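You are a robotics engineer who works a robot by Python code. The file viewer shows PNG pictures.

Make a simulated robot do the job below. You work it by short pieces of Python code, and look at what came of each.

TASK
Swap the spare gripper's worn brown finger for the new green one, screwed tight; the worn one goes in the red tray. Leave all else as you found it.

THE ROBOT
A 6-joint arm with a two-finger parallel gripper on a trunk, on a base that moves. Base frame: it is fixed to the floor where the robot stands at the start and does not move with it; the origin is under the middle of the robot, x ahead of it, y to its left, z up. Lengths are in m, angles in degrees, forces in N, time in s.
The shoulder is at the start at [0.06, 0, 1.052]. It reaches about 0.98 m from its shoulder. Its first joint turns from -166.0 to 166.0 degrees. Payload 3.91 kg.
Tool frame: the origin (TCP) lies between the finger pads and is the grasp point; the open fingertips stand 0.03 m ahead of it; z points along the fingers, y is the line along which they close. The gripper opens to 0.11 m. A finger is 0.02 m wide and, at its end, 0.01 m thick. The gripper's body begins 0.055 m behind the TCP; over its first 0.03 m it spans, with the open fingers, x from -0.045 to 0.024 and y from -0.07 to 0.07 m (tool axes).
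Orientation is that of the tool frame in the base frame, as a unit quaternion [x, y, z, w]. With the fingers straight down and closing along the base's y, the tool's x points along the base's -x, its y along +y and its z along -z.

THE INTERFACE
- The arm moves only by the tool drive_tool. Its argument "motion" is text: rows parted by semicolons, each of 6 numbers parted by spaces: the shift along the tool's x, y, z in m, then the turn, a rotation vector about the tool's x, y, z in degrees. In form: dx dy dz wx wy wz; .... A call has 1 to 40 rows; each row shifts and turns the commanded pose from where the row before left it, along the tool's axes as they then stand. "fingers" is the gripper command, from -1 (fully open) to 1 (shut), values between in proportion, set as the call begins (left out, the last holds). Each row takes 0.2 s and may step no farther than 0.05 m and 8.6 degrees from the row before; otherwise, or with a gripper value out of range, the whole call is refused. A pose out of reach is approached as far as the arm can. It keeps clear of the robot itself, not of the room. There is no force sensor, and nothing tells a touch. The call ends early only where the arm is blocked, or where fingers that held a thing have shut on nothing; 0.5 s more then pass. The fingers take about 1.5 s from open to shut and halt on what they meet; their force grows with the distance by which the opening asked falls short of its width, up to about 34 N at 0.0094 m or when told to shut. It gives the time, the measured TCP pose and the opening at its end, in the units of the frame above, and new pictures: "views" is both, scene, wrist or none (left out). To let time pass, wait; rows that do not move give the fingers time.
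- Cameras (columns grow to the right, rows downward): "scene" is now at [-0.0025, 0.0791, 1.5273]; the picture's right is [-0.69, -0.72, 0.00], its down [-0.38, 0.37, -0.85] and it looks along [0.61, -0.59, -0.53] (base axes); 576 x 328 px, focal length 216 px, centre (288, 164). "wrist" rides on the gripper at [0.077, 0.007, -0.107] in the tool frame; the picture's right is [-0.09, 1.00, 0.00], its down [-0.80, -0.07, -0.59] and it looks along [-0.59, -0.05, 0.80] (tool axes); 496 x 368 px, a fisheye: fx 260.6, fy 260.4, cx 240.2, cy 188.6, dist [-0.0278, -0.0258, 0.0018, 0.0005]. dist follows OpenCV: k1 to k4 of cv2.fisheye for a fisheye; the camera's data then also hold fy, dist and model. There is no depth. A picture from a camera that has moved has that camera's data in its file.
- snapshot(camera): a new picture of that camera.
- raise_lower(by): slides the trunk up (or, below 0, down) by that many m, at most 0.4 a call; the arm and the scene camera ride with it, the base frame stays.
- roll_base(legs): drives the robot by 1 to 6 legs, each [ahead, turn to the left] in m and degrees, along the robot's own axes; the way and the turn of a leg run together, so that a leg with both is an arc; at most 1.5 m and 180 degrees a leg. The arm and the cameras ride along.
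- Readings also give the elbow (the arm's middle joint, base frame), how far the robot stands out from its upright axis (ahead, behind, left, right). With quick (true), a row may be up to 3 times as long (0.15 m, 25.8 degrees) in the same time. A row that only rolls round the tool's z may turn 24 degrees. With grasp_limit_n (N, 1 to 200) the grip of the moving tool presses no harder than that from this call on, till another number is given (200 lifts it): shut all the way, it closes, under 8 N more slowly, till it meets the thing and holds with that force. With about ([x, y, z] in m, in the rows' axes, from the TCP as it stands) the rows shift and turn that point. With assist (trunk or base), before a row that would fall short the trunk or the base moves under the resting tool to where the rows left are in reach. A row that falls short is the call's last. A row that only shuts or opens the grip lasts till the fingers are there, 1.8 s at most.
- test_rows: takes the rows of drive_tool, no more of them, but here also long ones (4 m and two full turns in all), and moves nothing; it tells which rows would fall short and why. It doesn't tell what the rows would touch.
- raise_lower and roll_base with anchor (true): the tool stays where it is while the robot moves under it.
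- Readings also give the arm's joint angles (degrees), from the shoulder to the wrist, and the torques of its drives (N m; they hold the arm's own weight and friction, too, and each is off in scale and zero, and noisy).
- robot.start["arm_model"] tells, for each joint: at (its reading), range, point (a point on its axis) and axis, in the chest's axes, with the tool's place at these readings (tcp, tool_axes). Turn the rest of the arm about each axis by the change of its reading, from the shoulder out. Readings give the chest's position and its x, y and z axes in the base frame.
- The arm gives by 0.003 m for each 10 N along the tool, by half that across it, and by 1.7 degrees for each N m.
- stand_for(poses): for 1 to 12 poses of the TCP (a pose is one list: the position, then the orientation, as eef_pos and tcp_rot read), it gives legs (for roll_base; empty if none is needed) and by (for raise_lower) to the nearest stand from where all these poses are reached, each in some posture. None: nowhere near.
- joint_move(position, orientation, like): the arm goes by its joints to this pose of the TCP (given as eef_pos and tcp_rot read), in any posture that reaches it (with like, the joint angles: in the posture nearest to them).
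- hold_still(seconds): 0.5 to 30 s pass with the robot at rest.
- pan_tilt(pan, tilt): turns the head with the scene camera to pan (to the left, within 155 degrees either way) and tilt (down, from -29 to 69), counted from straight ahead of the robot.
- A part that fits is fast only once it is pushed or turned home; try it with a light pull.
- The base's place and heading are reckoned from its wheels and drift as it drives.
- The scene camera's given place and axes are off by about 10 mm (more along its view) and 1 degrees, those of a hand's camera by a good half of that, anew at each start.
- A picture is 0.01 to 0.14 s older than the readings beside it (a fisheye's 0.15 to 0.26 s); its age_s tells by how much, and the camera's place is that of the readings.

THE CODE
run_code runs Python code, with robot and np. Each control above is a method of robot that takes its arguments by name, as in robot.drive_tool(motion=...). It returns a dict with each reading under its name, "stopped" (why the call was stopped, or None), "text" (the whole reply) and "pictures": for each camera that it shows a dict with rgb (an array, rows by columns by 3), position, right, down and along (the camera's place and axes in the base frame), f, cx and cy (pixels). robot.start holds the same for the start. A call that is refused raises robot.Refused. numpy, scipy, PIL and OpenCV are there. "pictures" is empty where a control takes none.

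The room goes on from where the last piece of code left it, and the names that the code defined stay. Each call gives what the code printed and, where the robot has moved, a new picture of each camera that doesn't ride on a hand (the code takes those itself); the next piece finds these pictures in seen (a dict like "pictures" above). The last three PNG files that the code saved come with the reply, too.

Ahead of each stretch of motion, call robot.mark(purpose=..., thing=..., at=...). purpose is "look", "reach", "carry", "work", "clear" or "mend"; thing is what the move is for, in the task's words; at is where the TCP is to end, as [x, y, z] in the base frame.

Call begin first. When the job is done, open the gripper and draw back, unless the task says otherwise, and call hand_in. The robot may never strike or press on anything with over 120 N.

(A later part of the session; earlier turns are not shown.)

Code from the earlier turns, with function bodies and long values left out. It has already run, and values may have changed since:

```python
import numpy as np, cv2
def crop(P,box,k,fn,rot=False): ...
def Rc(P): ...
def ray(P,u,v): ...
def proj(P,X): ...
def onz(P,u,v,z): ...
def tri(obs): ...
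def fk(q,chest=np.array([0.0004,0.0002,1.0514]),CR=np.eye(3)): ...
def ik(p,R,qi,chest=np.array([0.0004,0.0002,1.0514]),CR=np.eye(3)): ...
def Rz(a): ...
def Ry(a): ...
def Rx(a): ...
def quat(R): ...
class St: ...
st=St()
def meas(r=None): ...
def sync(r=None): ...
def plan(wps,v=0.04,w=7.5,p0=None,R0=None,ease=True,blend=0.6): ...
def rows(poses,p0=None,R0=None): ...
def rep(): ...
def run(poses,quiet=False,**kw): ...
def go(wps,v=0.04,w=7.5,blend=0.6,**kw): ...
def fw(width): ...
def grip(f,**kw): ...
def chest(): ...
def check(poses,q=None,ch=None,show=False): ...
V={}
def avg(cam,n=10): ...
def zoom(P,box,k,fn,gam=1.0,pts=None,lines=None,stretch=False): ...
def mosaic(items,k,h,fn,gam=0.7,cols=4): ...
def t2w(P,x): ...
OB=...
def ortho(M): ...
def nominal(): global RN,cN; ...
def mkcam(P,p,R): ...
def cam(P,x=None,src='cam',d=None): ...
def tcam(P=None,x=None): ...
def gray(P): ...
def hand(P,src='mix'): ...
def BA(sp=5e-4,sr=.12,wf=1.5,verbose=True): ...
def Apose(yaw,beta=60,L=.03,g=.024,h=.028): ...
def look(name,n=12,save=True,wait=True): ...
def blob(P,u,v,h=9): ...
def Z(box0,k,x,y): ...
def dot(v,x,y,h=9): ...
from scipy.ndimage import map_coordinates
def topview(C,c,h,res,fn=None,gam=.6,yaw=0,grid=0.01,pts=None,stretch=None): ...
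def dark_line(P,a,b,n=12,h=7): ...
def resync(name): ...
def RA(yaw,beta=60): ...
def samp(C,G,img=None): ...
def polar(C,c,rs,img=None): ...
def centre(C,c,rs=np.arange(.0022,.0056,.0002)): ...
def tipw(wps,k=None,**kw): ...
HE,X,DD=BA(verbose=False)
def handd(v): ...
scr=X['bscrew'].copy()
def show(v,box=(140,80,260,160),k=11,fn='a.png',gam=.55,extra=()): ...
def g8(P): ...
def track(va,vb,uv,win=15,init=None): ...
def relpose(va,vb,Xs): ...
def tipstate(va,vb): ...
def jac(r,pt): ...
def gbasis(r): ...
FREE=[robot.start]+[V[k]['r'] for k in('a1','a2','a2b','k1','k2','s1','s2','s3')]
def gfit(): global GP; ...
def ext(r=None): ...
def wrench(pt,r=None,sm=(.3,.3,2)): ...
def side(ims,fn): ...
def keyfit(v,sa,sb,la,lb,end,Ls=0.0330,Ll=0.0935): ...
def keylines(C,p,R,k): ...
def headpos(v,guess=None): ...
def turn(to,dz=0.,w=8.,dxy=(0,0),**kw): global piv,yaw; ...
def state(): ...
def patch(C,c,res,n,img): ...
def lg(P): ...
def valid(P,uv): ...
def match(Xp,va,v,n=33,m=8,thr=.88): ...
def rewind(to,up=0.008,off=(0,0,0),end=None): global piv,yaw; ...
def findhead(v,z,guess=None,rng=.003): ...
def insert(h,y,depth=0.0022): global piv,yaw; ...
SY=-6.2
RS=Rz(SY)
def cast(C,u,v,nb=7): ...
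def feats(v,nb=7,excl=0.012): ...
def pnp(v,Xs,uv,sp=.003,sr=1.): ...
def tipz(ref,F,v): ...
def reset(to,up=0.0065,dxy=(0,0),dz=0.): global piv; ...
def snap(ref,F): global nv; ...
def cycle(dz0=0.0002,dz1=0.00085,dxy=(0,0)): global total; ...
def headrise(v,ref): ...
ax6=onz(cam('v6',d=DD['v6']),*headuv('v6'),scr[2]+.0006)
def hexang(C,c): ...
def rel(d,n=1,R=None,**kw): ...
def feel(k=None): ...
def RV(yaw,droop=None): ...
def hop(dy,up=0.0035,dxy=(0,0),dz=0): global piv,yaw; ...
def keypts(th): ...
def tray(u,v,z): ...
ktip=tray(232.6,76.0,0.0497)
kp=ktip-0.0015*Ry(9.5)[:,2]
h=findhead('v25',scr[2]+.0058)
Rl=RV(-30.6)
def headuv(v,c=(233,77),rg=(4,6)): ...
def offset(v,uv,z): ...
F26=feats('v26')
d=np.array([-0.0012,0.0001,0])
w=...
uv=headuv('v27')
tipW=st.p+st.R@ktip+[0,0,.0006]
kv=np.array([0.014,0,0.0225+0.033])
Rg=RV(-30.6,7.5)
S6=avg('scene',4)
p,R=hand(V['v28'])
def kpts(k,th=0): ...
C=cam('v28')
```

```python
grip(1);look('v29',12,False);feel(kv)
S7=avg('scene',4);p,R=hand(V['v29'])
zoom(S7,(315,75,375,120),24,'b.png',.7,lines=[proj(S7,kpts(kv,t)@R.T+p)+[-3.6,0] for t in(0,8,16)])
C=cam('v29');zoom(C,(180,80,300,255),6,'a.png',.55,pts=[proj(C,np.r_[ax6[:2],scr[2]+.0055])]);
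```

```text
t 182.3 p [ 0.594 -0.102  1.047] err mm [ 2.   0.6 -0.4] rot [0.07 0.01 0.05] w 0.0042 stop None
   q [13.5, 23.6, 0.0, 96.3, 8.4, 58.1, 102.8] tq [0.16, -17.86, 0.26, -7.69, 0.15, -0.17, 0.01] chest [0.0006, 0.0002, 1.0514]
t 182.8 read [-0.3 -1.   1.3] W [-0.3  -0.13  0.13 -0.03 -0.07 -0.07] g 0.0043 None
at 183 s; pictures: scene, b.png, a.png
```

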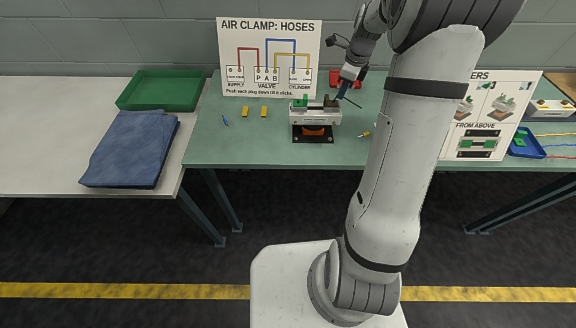

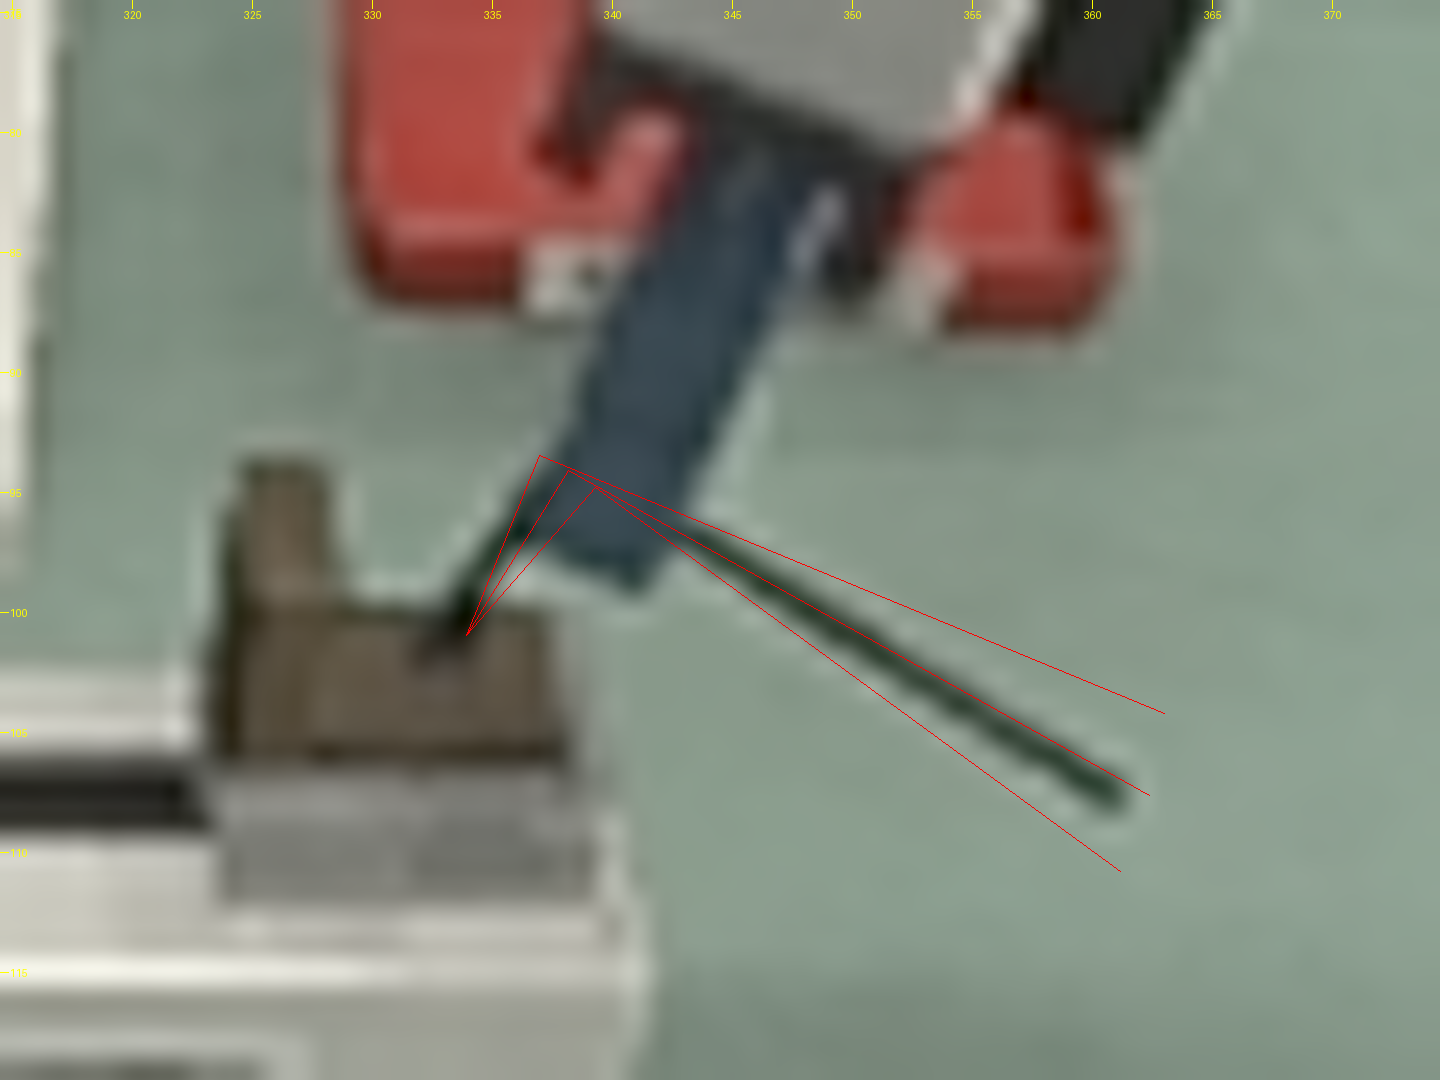

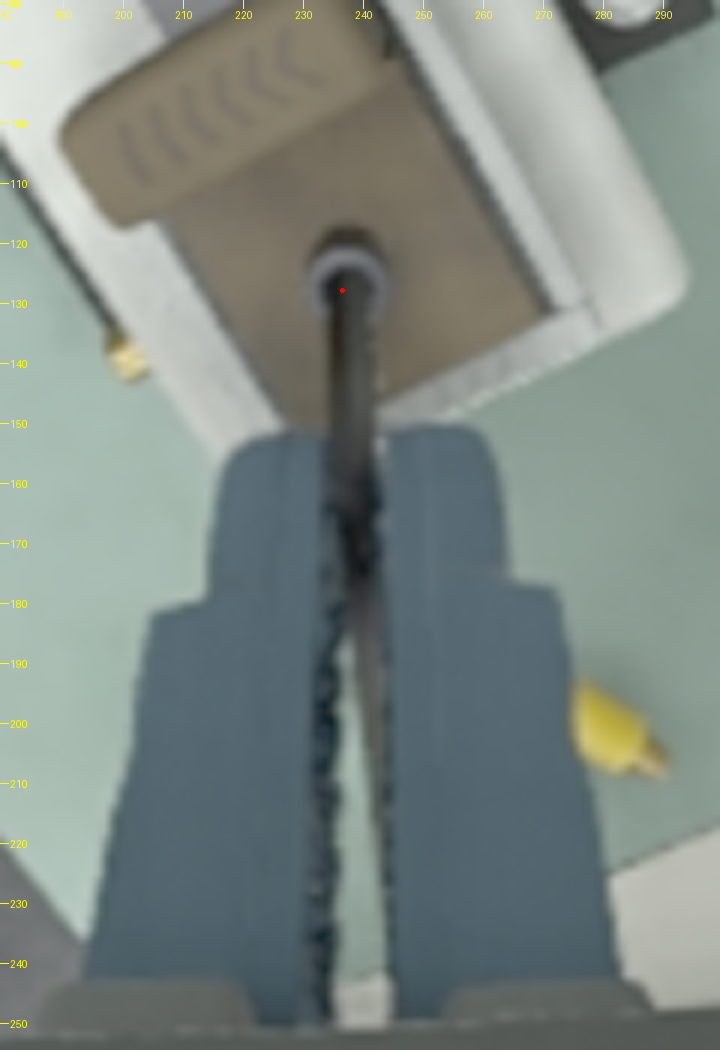

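```python
pa,Ra=hand(V['v28']);pb,Rb=hand(V['v29']);st.p=(pa+pb)/2;st.R=ortho(Ra+Rb)
o,d=ray(tcam(),237.3,127.8);ow=st.p+st.R@o;dw=st.R@d;hw=ow+dw*(scr[2]+.0055-ow[2])/dw[2];print('head',hw)
TILT=-8.5;kp=st.R.T@(hw-[0,0,.0015]-st.p);print(kp)
piv=hw-[0,0,.0023];yaw=-30.6
robot.mark(purpose='work',thing='unscrew the screw with the hex key',at=list(piv-RV(230)@kp))
run(tipw([(piv,RV(yaw))],k=kp,w=5),quiet=True);w=state()
if w[2]<1.2: w=turn(-22,-0.001)
look('v30',12,False);w=state();uv=headuv('v30',(237,128),(3,4));print(uv);zoom(V['v30'],(205,100,270,165),13,'a.png',.55,pts=[uv]);
check([(piv-RV(y)@kp,RV(y)) for y in np.arange(yaw,241,10)]);check([(piv-RV(y)@kp,RV(y)) for y in np.arange(yaw,-71,-10)]);
```

```text
head [ 0.6038 -0.0817  0.9981]
[ 0.0154 -0.0006  0.0527]
t 184.3 yaw -31 lag -0.1 piv-scr [-1.2  1.1  3.2] read [-1.6  1.3  3.8] W [-0.83 -0.19  2.55  0.1  -0.16  0.03] q7 118.2 0.04 g 0.0043 None
t 184.8 yaw -31 lag -0.1 piv-scr [-1.2  1.1  3.2] read [-1.5  1.4  3.8] W [-0.59  0.41  3.21  0.02 -0.09  0.05] q7 118.2 0.06 g 0.0043 None
[237.75 129.4 ]
ik err 0.0000 margin [153.  90.  99.  49. 154.  44.  12.] last [  10.   28.    0.   88.    3.   71. -160.] maxstep 11.6
ik err 0.0000 margin [156.  90.  99.  56. 156.  44.  17.] last [  8.  28.   0.  88.  -4.  71. 155.] maxstep 9.3
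at 185 s; pictures: scene, a.png
```

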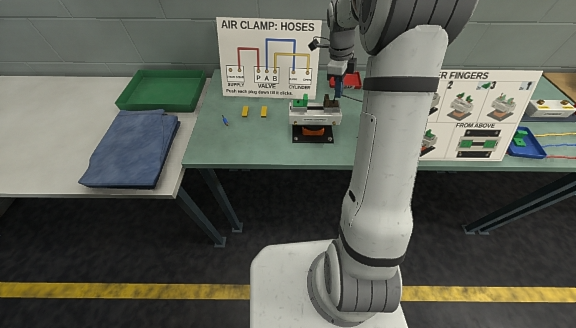

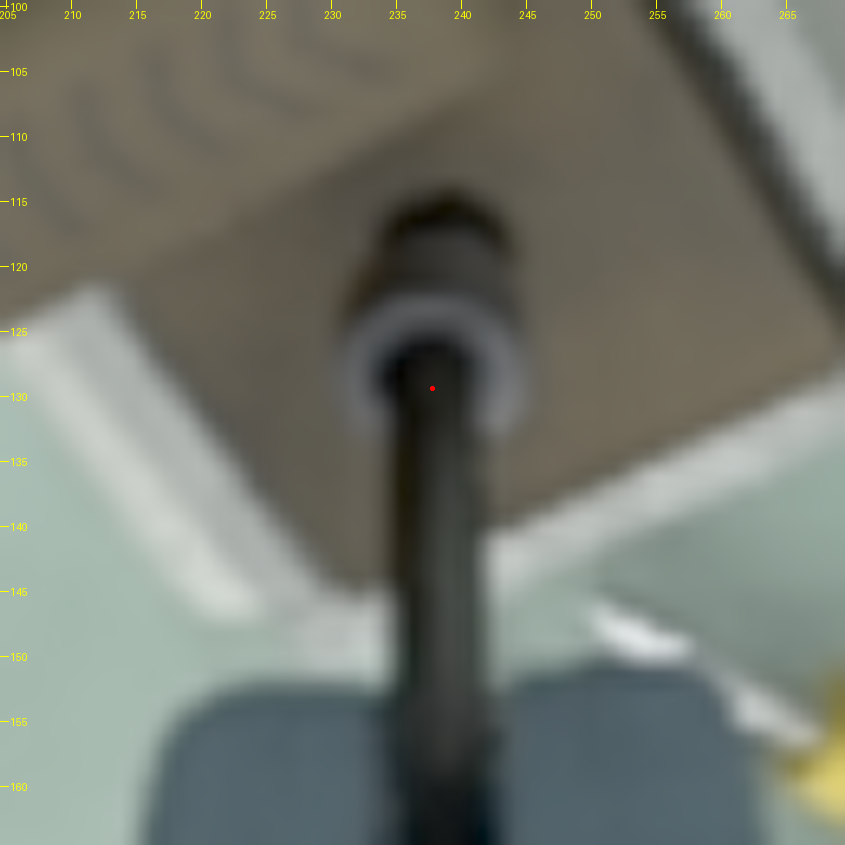

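```python
turn(100,0.0005,w=8.3);turn(240,0.0004,w=8.3);total=5.9*360+270
look('v31',12,False);state();uv=headuv('v31',(237,128),(3,4));print(uv)
side([zoom(V[v],(210,100,265,160),12,None,.55) for v in('v30','v31')],'a.png')
```

```text
t 188.5 yaw 100 lag -0.0 piv-scr [-1.2  1.1  3.7] read [-1.8  0.3  3.3] W [ 3.42 -1.14  0.6  -0.02 -0.08  0.02] q7 -21.0 0.06 g 0.0043 None
t 192.4 yaw 240 lag 0.2 piv-scr [-1.2  1.1  4.1] read [-0.8  1.2  3.3] W [ 3.96  0.02  2.89 -0.04  0.02  0.03] q7 -161.1 0.06 g 0.0043 None
t 192.9 yaw 240 lag 0.2 piv-scr [-1.2  1.1  4.1] read [-0.7  1.3  3.3] W [ 3.42 -0.14  2.4   0.09 -0.15  0.05] q7 -161.1 0.1 g 0.0043 None
[235.35 127.6 ]
at 193 s; pictures: scene, a.png
```

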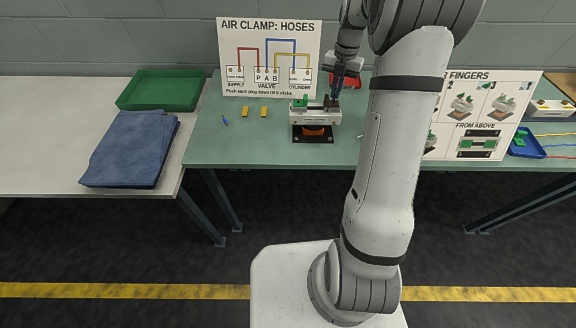

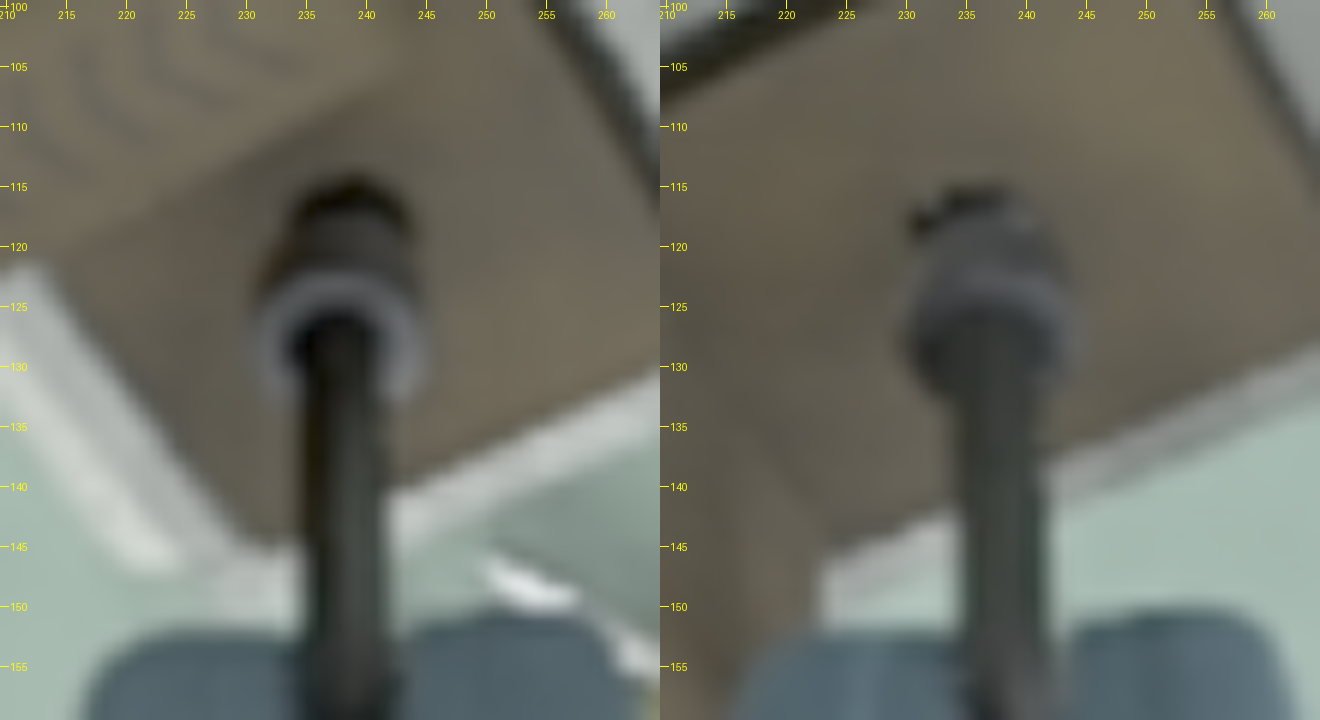

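```python
AXS=np.array([0.6044,-0.0825,0])
def Sp(x,y,z): return AXS+RS@np.array([x,y,z])
def Sl(p): return RS.T@(np.array(p)-AXS)
ims=[topview(cam(v,d=DD.get(v)),Sp(0,0.062,0.966),.05,.0002,None,yaw=SY,gam=1.2) for v in('a1','a2b','v3')]
side(ims,'a.png')
ims=[topview(cam(v,d=DD.get(v)),Sp(0,0.062,0.966),.05,.0002,None,yaw=SY,gam=1.2) for v in('v4','v6','v30')]
side(ims,'b.png')
ims=[topview(cam(v,d=DD.get(v)),Sp(0,0.0,0.966),.05,.0002,None,yaw=SY,gam=1.2) for v in('s1','s2','v25')]
side(ims,'c.png')
```

```text
at 193 s; pictures: a.png, b.png, c.png
```

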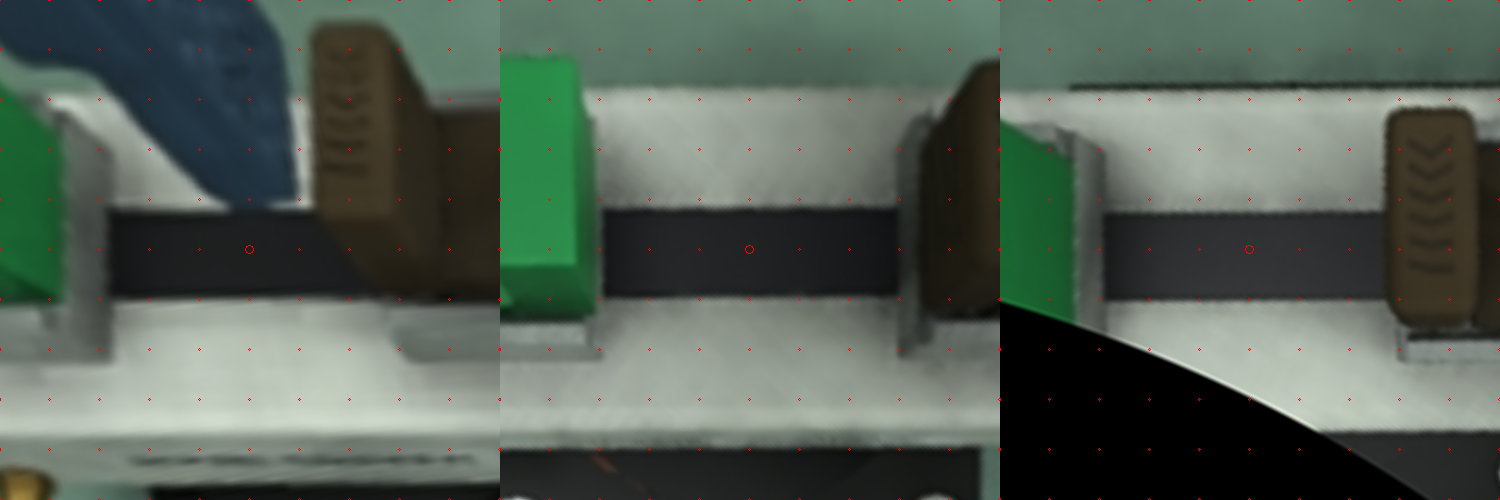

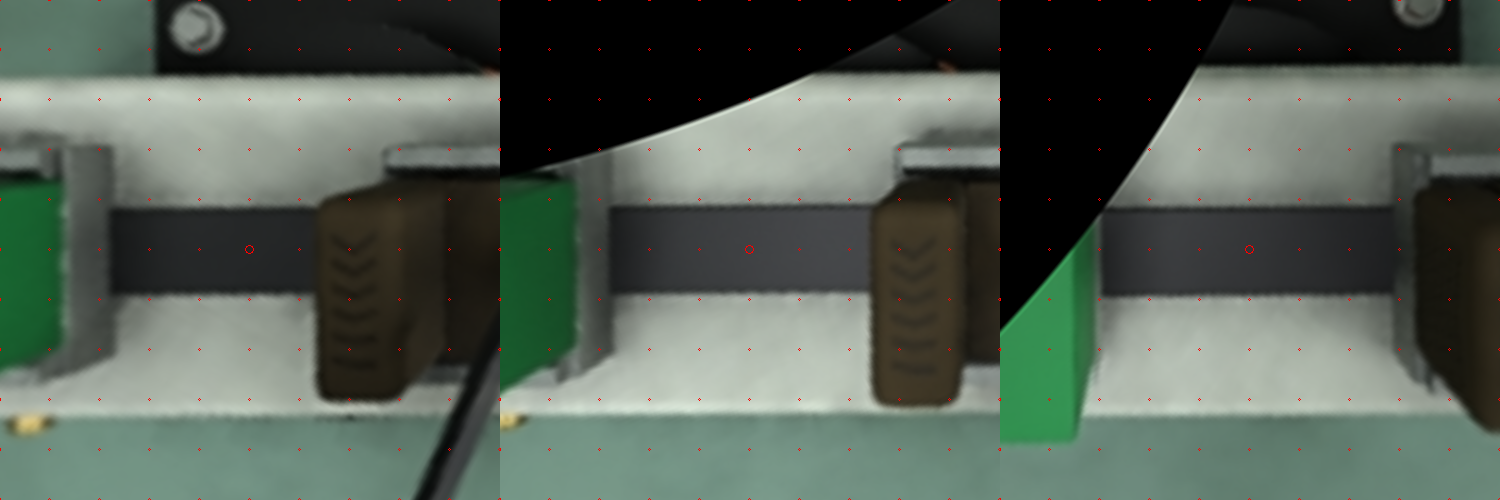

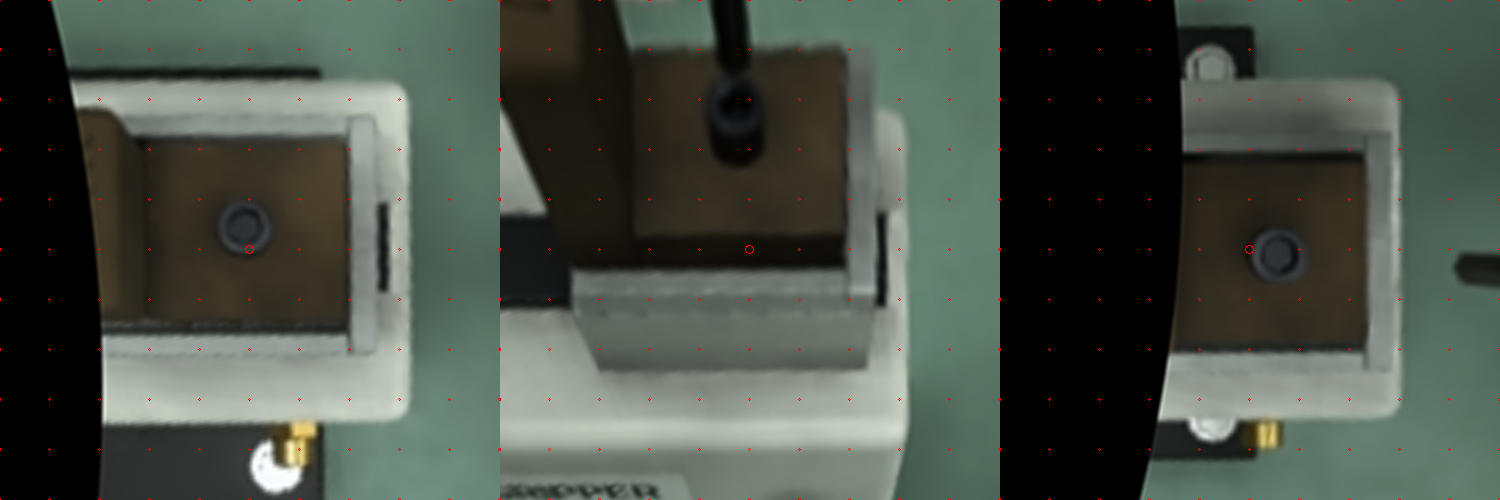

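```python
robot.mark(purpose='carry',thing='hex key to a rest on the spare gripper\'s body',at=list(Sp(-0.0595,0.062,0.9395)-RV(90+SY)@kp))
p0=st.p.copy();run([(p0+[.0008,0,z],st.R) for z in(0,.002,.005,.010,.014)],quiet=True)
look('v32',12,False);feel();zoom(V['v32'],(195,85,280,160),11,'a.png',.55);
```

```text
t 194.6 read [-1.8  2.3 17.1] W [-0.24 -0.14  0.16  0.09 -0.1  -0.01] g 0.0043 None
at 195 s; pictures: scene, a.png
```

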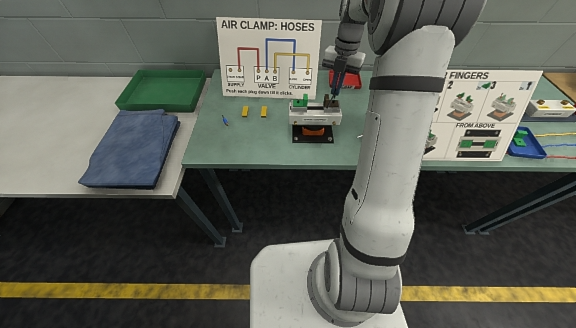

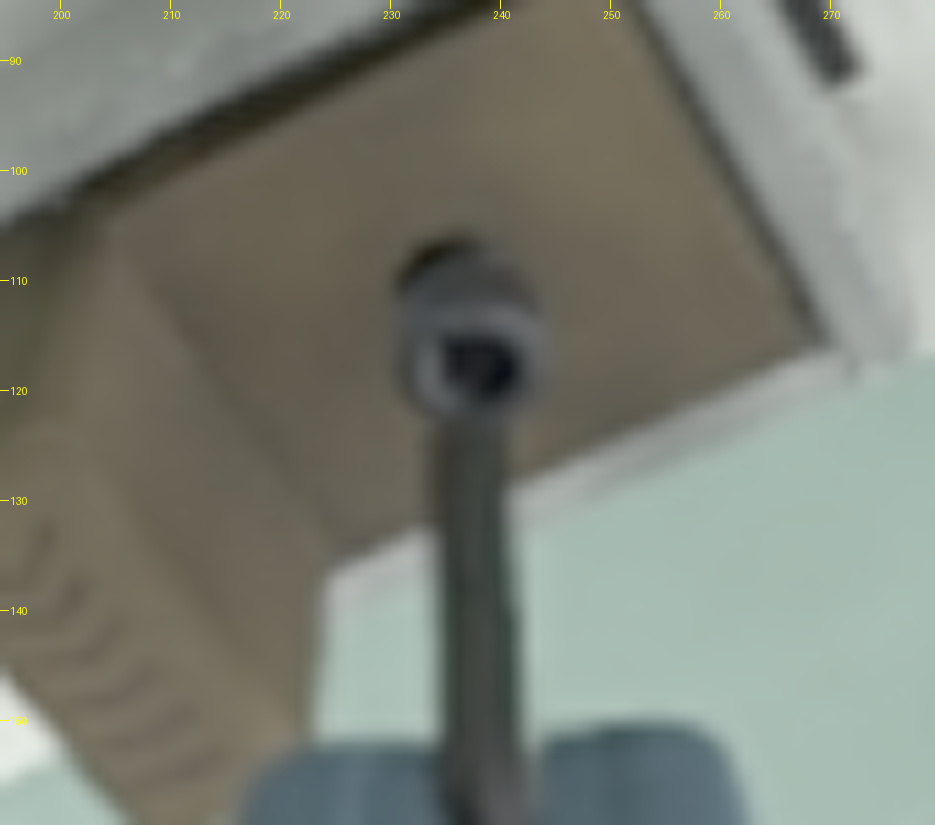

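```python
resync('v32');kp=tray(237.0,126.6,0.054);print(kp);Rp=RV(90+SY)
PARK=Sp(-0.0595,0.062,0.938)
ps=tipw([(Sp(-0.004,0,1.024),RV(228)),(Sp(-0.05,0.04,1.022),RV(120)),(Sp(-0.0595,0.062,0.995),Rp),(PARK+[0,0,.005],Rp)],k=kp,v=.014,w=8.3);check(ps)
run(ps);look('p1',12);rep();feel()
C=cam('p1');ln=[proj(C,np.linspace(Sp(x,0.03,.968),Sp(x,0.095,.968),8)) for x in(-.035,-.009,.009)]
zoom(C,(150,100,330,255),7,'a.png',.8,lines=ln);zoom(avg('scene',2),(280,80,350,140),16,'b.png',.8);
```

```text
[ 0.0153 -0.0009  0.054 ]
ik err 0.0000 margin [154.  91.  99.  35. 154.  42.  15.] last [  1.  19.   0. 112.  -1.  40.   6.] maxstep 10.1
t 199.9 p [ 0.558  -0.016   0.9999] err mm [-1.1 -1.7  1.2] rot [-0.01  0.12  0.22] w 0.0043 stop None
   q [1.6, 19.0, 0.0, 112.2, -1.0, 40.6, 5.1] tq [0.42, -15.4, 0.43, -7.83, 0.0, -0.17, -0.04] chest [0.0004, -0.0003, 1.0512]
t 200.4 p [ 0.5584 -0.0164  0.9997] err mm [-0.7 -2.1  1. ] rot [-0.01  0.12  0.22] w 0.0043 stop None
   q [1.7, 19.0, 0.0, 112.2, -1.0, 40.6, 5.1] tq [-0.03, -15.46, 0.41, -7.13, 0.05, -0.25, 0.05] chest [0.0005, -0.0004, 1.0511]
t 200.4 read [-53.8  66.2 -48.5] W [-0.27 -0.5   0.79  0.15 -0.04  0.04] g 0.0043 None
at 200 s; pictures: scene, w.png, a.png, b.png
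```

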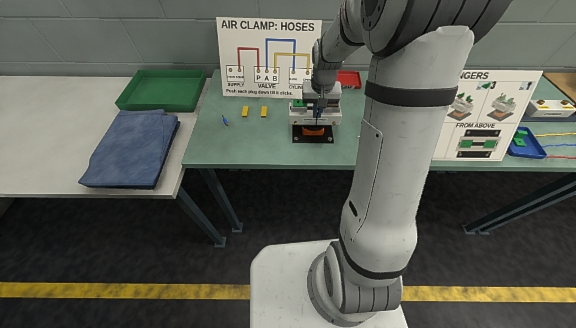

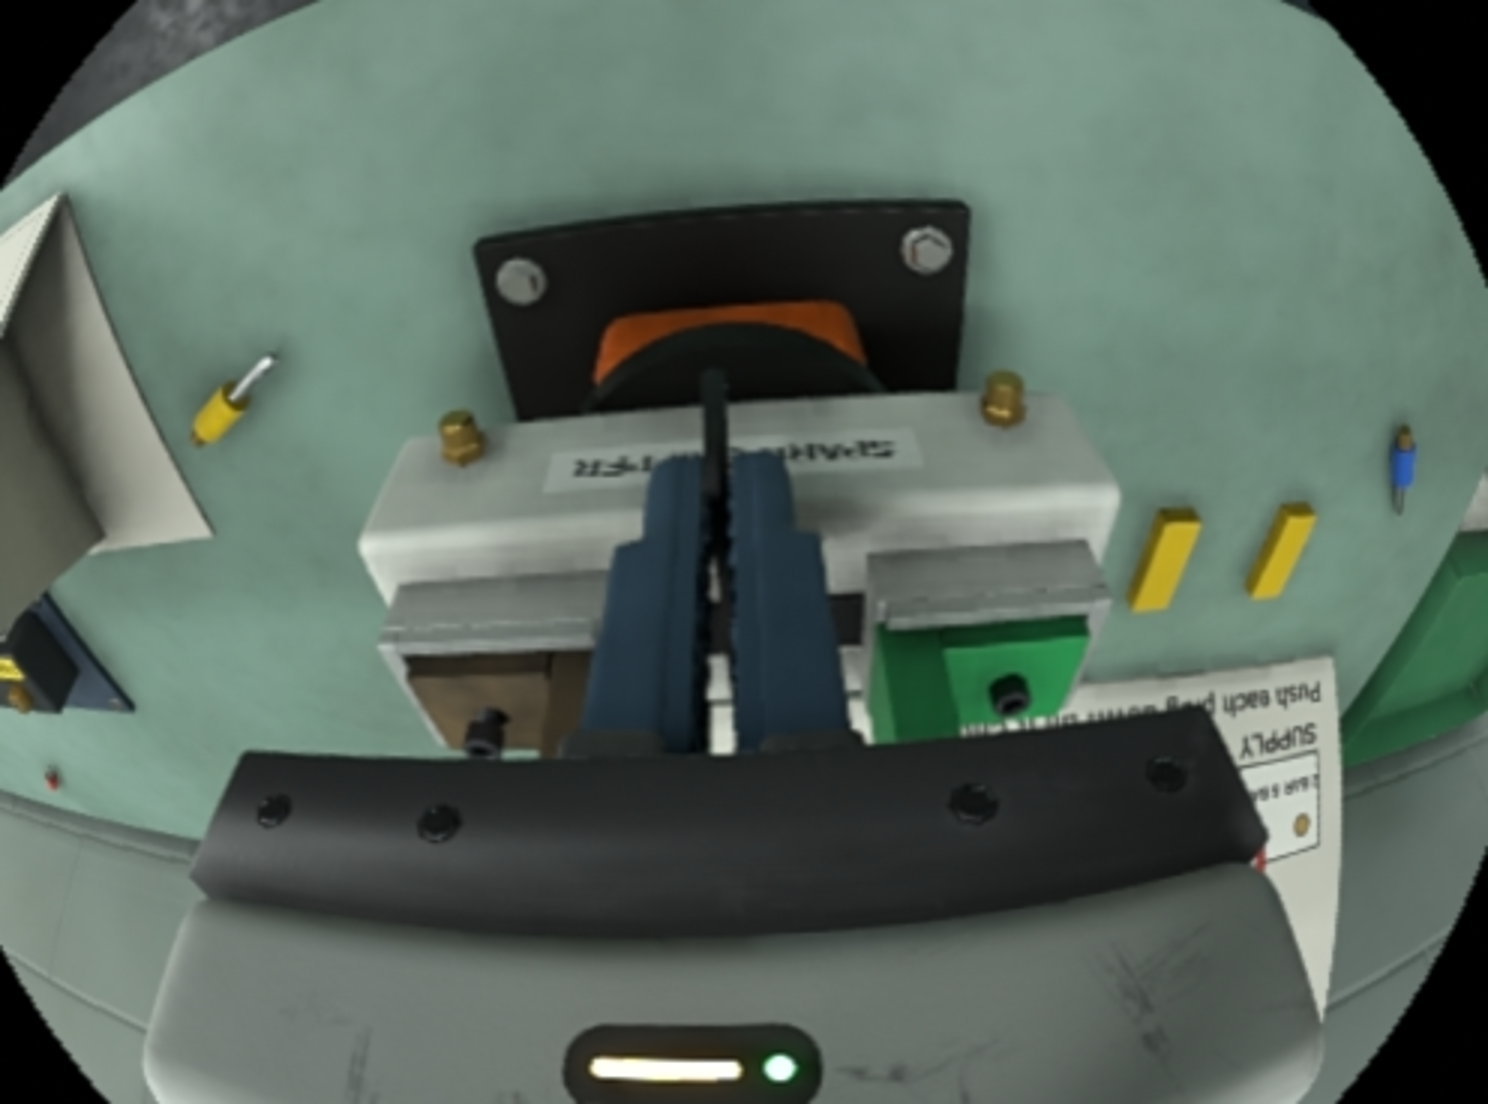

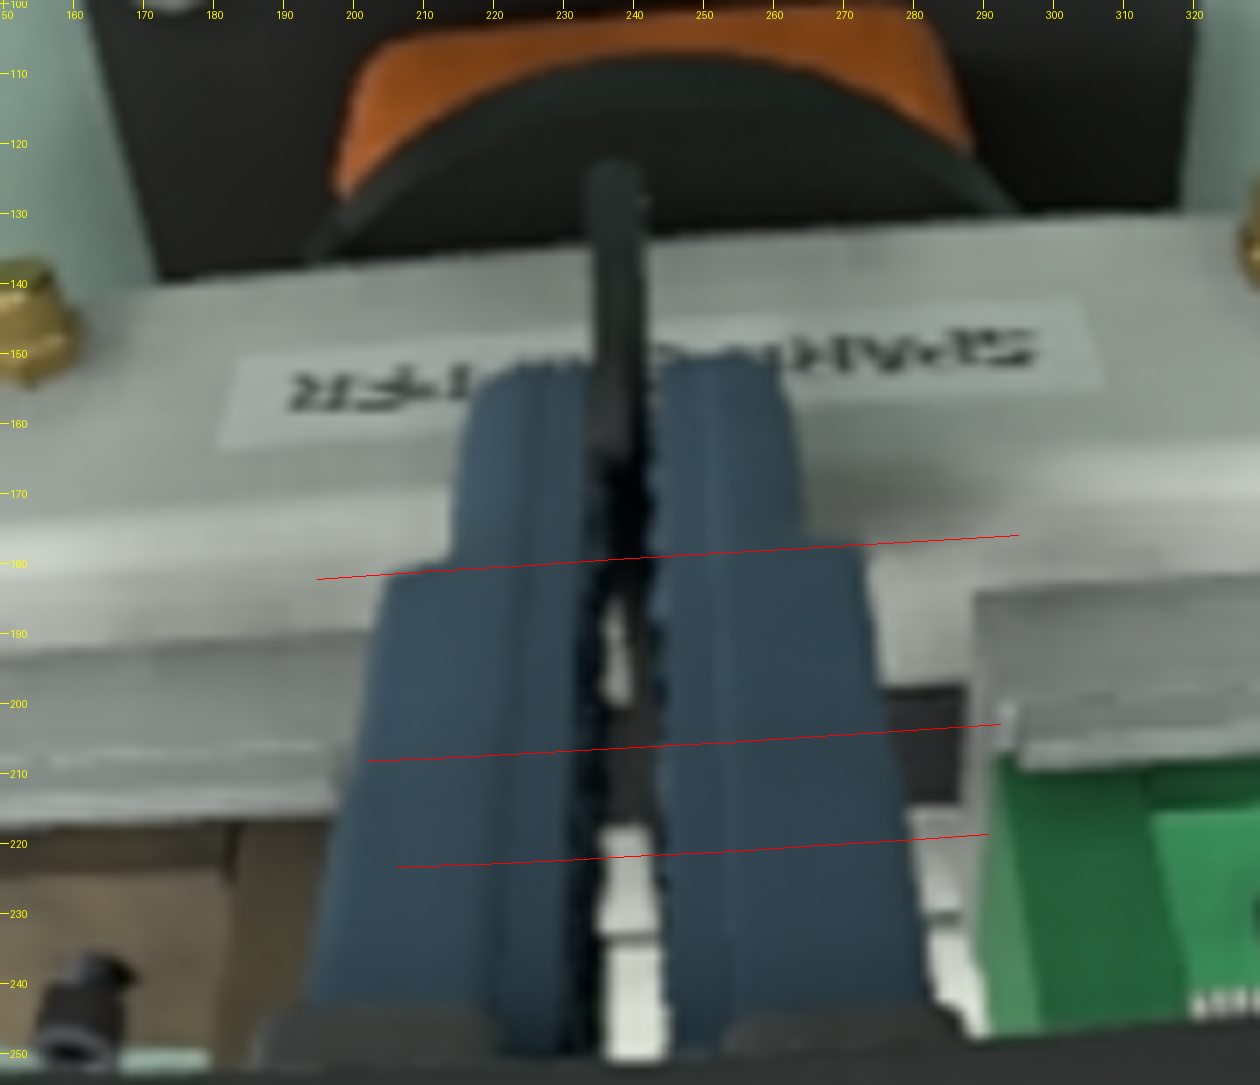

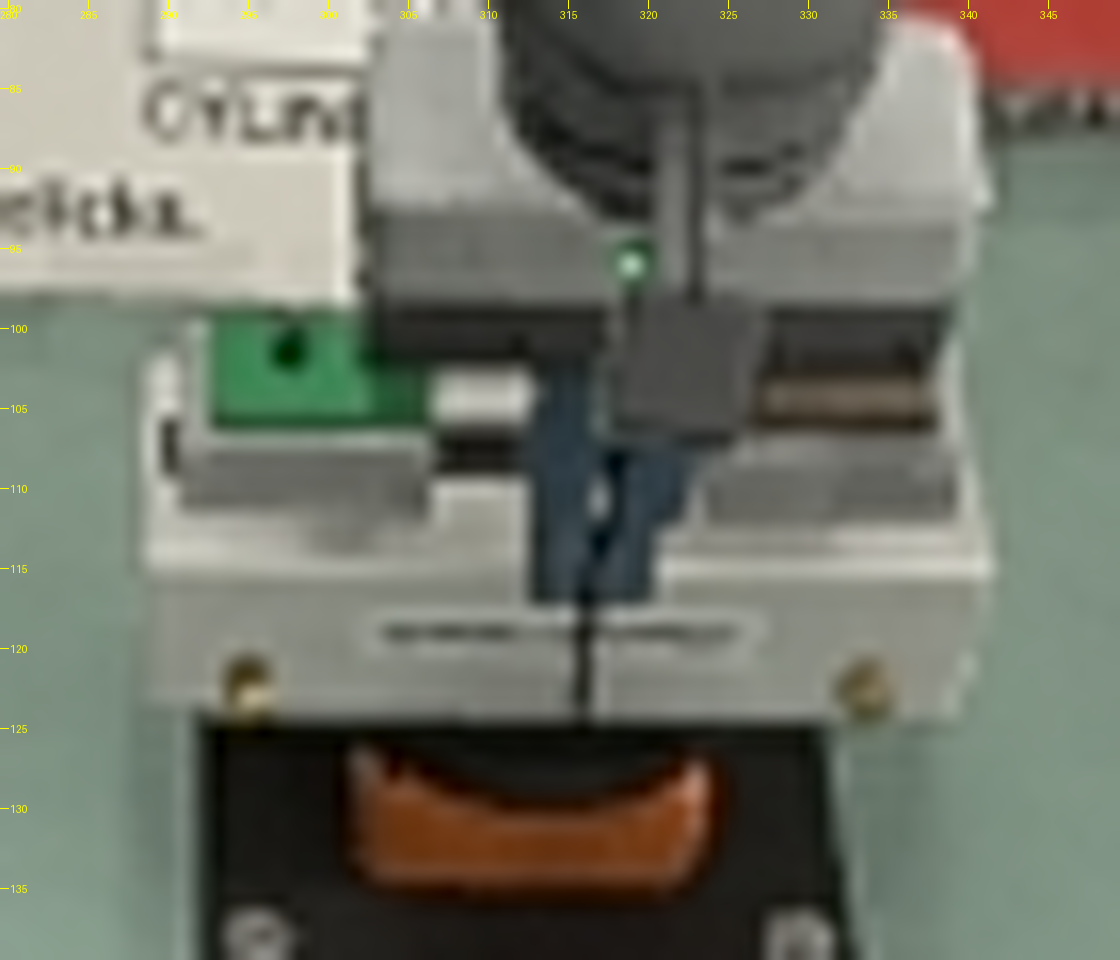

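```python
its=[]
for v,ns in(('p1',['boltR','boltL','plR','plL','post','postB','R_nl','R_fl','R_fr','L_nl','L_fl','g_no','b_no']),('v4',['post','R_nl','R_fl','L_nl','L_fl','gt_no','gt_fo','b_fo','b_no']),('v3',['boltR','plR','post','postB','dOpen','dClose','dB','R_fl'])):
    for n in ns: its.append((V[v],*proj(cam(v),X[n])))
mosaic(its[:13],12,13,'a.png',cols=5);mosaic(its[13:22],12,13,'b.png',cols=5);mosaic(its[22:],12,13,'c.png',cols=5)
print([(np.round(u,1).item(),np.round(v,1).item()) for _,u,v in its])
```

```text
[(172.3, 94.3), (307.9, 83.3), (156.7, 80.6), (323.6, 67.8), (20.5, 63.8), (70.9, 178.4), (400.4, 173.2), (387.9, 202.2), (376.4, 203.3), (438.7, 171.6), (425.6, 197.8), (361.9, 210.2), (133.6, 224.4), (413.5, 101.4), (51.8, 127.6), (32.7, 98.5), (31.8, 153.5), (14.3, 127.5), (113.8, 185.1), (85.8, 152.5), (247.6, 43.2), (270.2, 84.9), (207.0, 20.5), (189.3, 18.7), (59.1, 68.6), (139.3, 165.6), (394.4, 225.2), (431.6, 204.0), (471.4, 182.8), (450.2, 68.1)]
at 200 s; pictures: a.png, b.png, c.png
```

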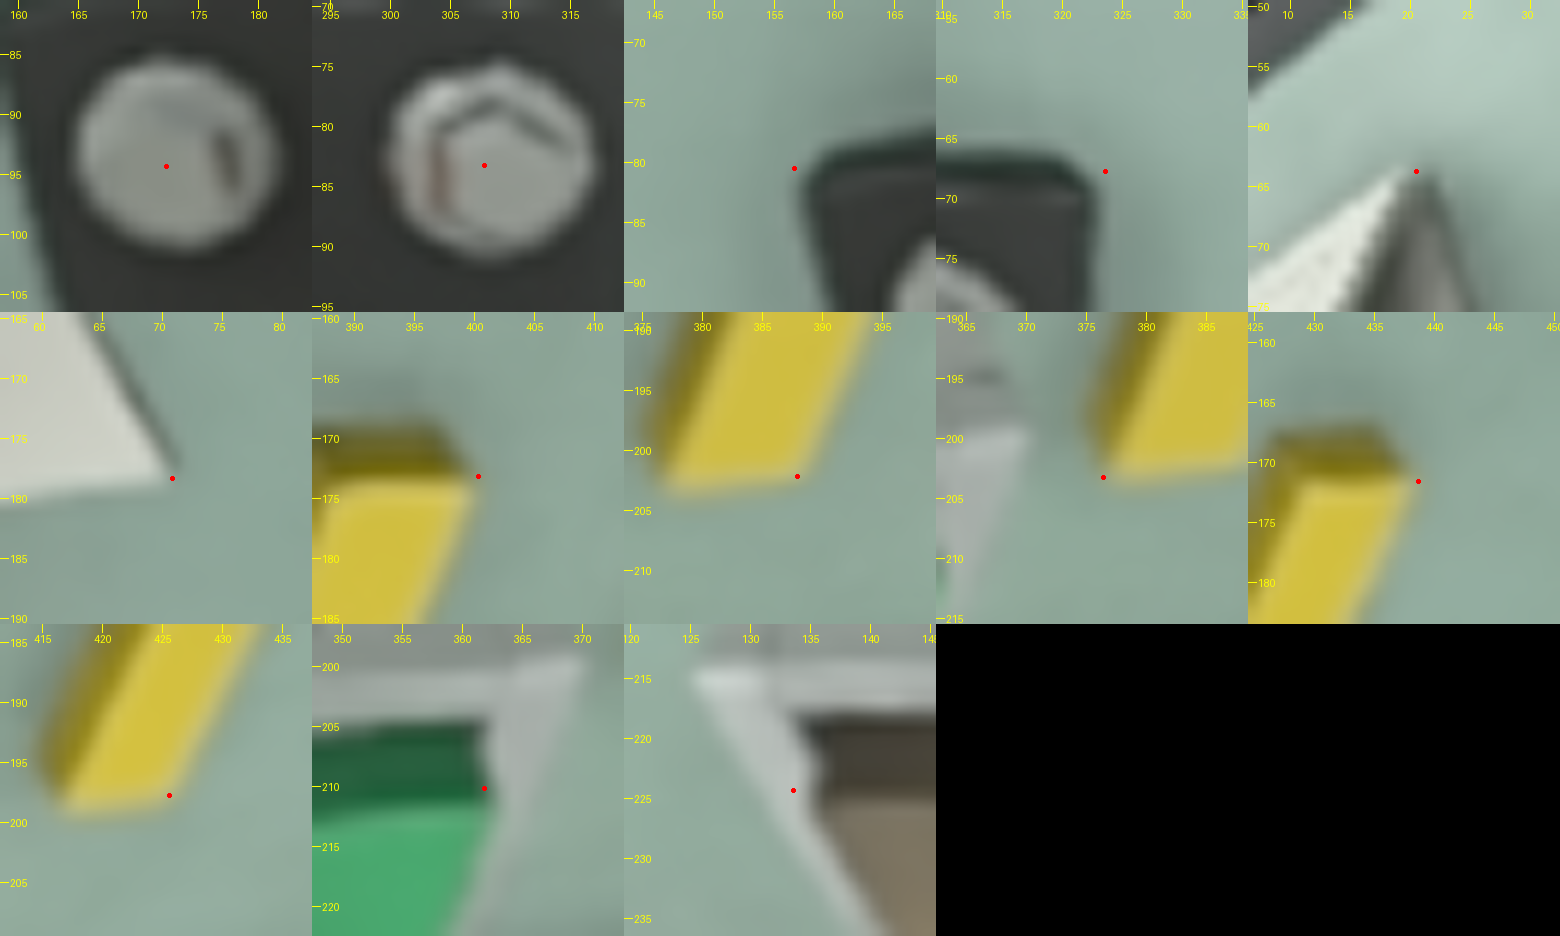

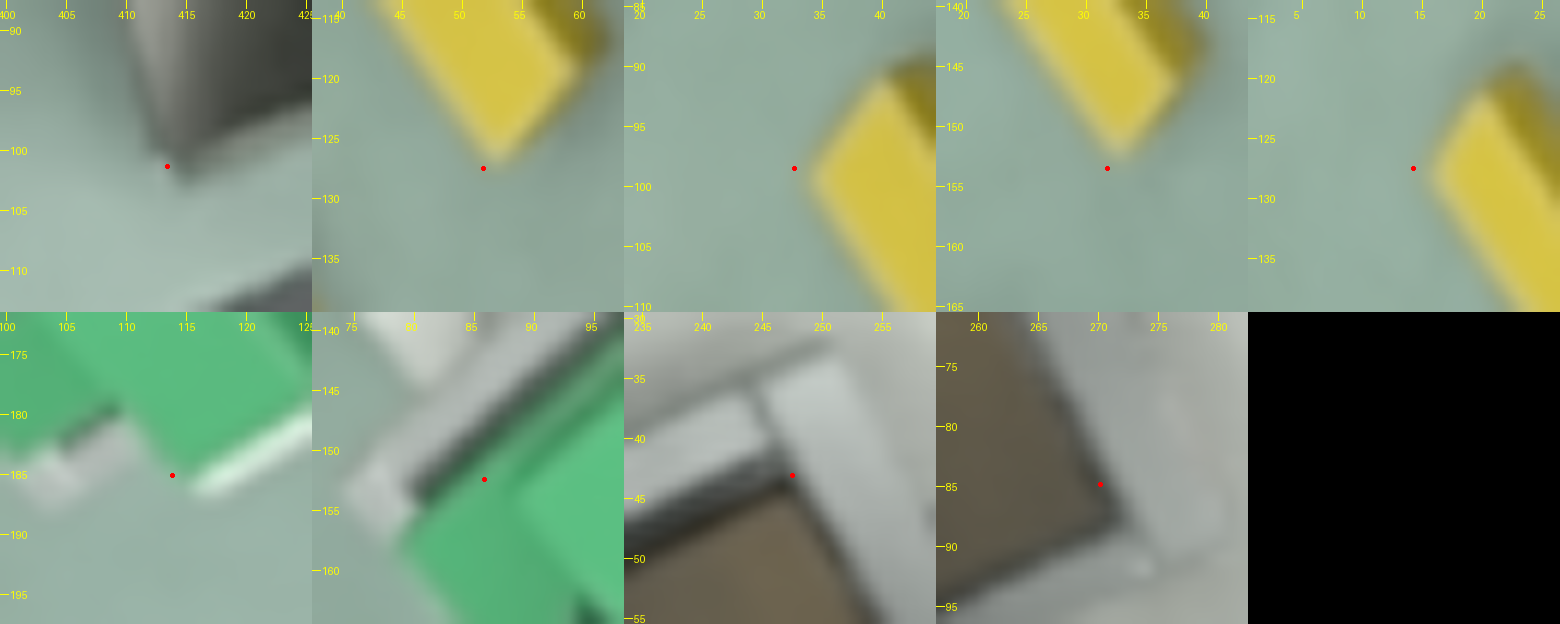

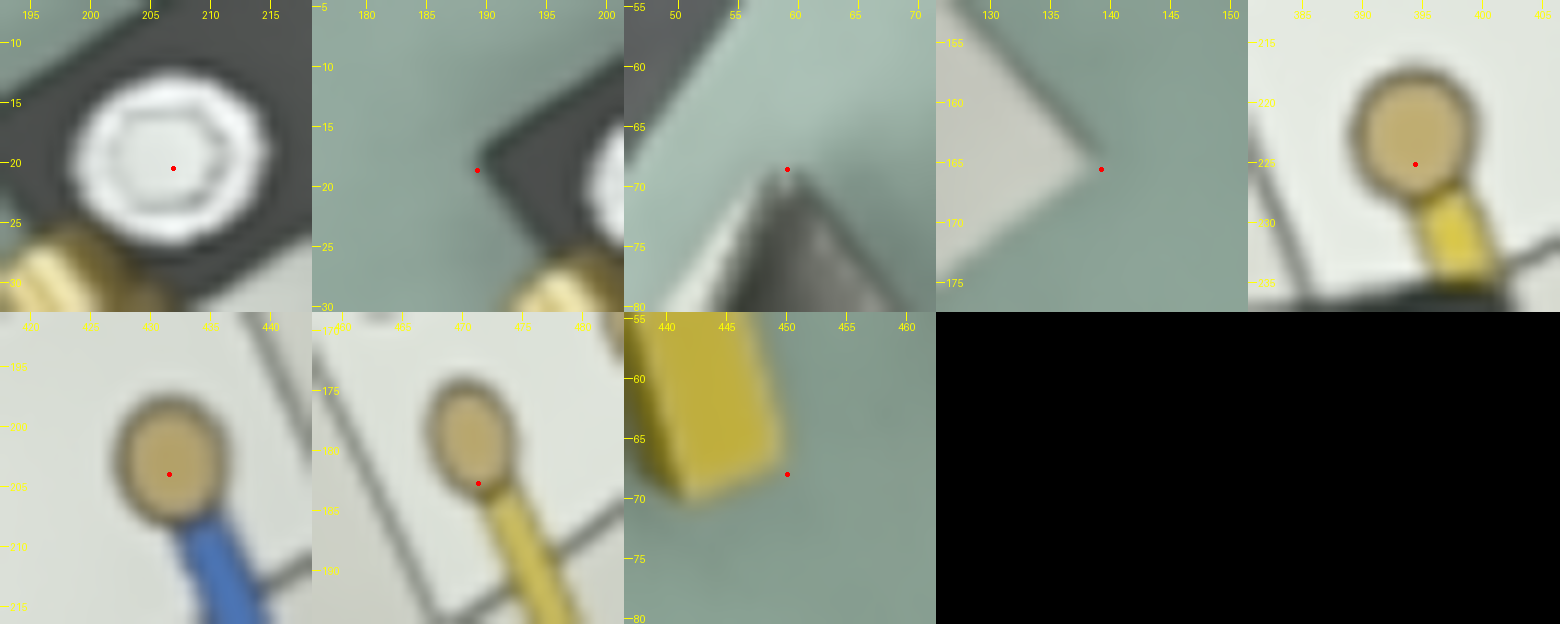

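```python
add={'p1':{'boltR':(173.3,93.4),'boltL':(308.5,82.9),'post':(20.3,63.3),'postB':(71.3,178.6),'R_nl':(400.4,173.4),'R_fl':(387.9,202.5),'R_fr':(376.5,203.9),'L_nl':(438.4,171.4),'L_fl':(425.3,198.5),'g_no':(362.9,210.9)},
'v4':{'post':(414.4,102.3),'R_nl':(52.9,127.8),'R_fl':(33.6,99.3),'L_nl':(32.8,153.4),'L_fl':(15.5,128),'gt_no':(114.7,186.4),'gt_fo':(88.2,154.7)},
'v3':{'boltR':(206.7,19.7),'plR':(188.8,17.6),'post':(58.9,67.8),'postB':(139.2,165),'dOpen':(394.3,222.7),'dClose':(431.8,202.9),'dB':(470.7,178.9),'R_fl':(450,66.6)}}
for v in add:
    for n,uv in add[v].items(): OB[n][v]=uv
OB['dB'].pop('k1');OB['dB'].pop('a2b');OB['dB'].pop('s2');OB['dOpen']={'v3':(394.3,222.7),'s1':Z((0,0),3,1081,90),'s2':Z((0,0),3,828,269)}
OB['bscrew'].update({'v2':(232.6,80.8),'v3':(233.0,81.1),'v4':(233.6,80.2),'v6':(231.5,80.2)})
DDo=dict(DD);HEo=HE.copy()
HE,X,DD=BA(verbose=False)
for v in DD: print(v,np.round(np.r_[DD[v][:3]*1e3,np.degrees(DD[v][3:])],2))
for n in ['bscrew','b_no','b_fo','gt_no','gt_fo','g_no','R_nl','postB']: print(n,X[n],Sl(X[n]))
C=cam('p1',d=DD['p1'])
for z in(.962,.964): print([Sl(onz(C,*uv,z))[0] for uv in((282,197.6),(283,214.3),(285,165))])
```

```text
cost 63.37976087049501 HE [3.1558 0.0334 2.6836] [ 0.1616  0.0166 -0.3733] sd [0.3081 0.2421 0.4033] [0.0597 0.0763 0.0814]
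a1 [ 0.38 -0.51 -1.13  0.06  0.27 -0.04]
a2 [-1.1  -1.56  0.82 -0.21  0.03  2.33]
a2b [ 0.07  0.32  0.37  0.07  0.03 -0.06]
k1 [ 0.27  0.14 -0.14 -0.04  0.02  0.02]
k2 [-0.55 -0.12 -0.03 -0.   -0.04  0.03]
k3 [-0.15 -0.23  0.12 -0.01 -0.01  0.  ]
p1 [-0.1  -0.34 -0.16  0.05  0.03  0.06]
s1 [ 0.04  0.63 -0.02 -0.01 -0.03 -0.01]
s2 [-0.9  -0.05 -0.73 -0.05 -0.02 -0.05]
v2 [ 0.3  -0.19  0.05 -0.01 -0.01 -0.01]
v3 [ 0.93 -0.29  0.11 -0.01 -0.01 -0.04]
v4 [ 0.26  0.18  0.2   0.11 -0.06 -0.06]
v6 [-0.17 -0.13  0.04 -0.01  0.01 -0.  ]
w0 [-0.02  0.14  0.07  0.02  0.02  0.06]
bscrew [ 0.6046 -0.0823  0.9925] [0.0002 0.0003 0.9925]
b_no [ 0.5874 -0.0983  0.9855] [-0.0152 -0.0175  0.9855]
b_fo [ 0.6182 -0.1017  0.9869] [ 0.0158 -0.0176  0.9869]
gt_no [0.5999 0.0244 1.013 ] [-0.016   0.1057  1.013 ]
gt_fo [0.6307 0.0208 1.0139] [0.015  0.1056 1.0139]
g_no [0.6035 0.0603 0.9863] [-0.0163  0.1419  0.9863]
R_nl [0.7022 0.182  0.8606] [0.0687 0.2735 0.8606]
postB [ 0.6288 -0.2799  0.8523] [ 0.0456 -0.1936  0.8523]
[np.float64(-0.00910856135188594), np.float64(0.010227124829542307), np.float64(-0.03988827401812826)]
[np.float64(-0.01126735423630385), np.float64(0.007767924061680592), np.float64(-0.041568859496389846)]
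at 200 s; pictures: none, as the robot has not moved
```

```python
resync('p1');PARK=Sp(-0.0588,0.062,0.9326);FREE.append(V['p1']['r'])
run(tipw([(PARK+[0,0,.001],Rp)],k=kp,v=.004),quiet=True);w=feel()
for i in range(4):
    if w[2]>1.3: break
    rel([0,0,-.0009]);w=feel()
look('p2',10,False);feel();p,R=hand(V['p2']);print(Sl(p+R@kp))
```

```text
t 201.4 read [-52.   68.7 -59. ] W [-0.71 -0.69  4.7   0.1  -0.23 -0.  ] g 0.0045 None
t 201.9 read [-51.8  68.8 -59.1] W [-0.25 -0.7   5.01  0.08 -0.11  0.01] g 0.0041 None
[-0.0578  0.0625  0.9335]
at 202 s; pictures: scene
```

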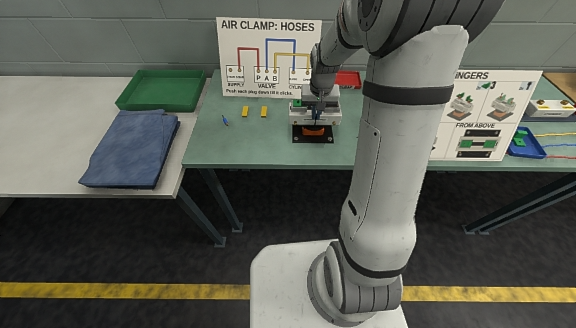

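```python
robot.mark(purpose='clear',thing='hex key',at=list(st.p))
grip(fw(0.016),quiet=True);st.r=robot.hold_still(seconds=0.5);look('p3',10,False);feel()
side([zoom(V[v],(195,105,285,255),8,None,.6) for v in('p2','p3')],'a.png')
```

```text
t 203.7 read [-51.4  68.2 -59.5] W [-0.32  0.01  0.94  0.07 -0.05  0.02] g 0.0164 None
at 204 s; pictures: scene, a.png
```

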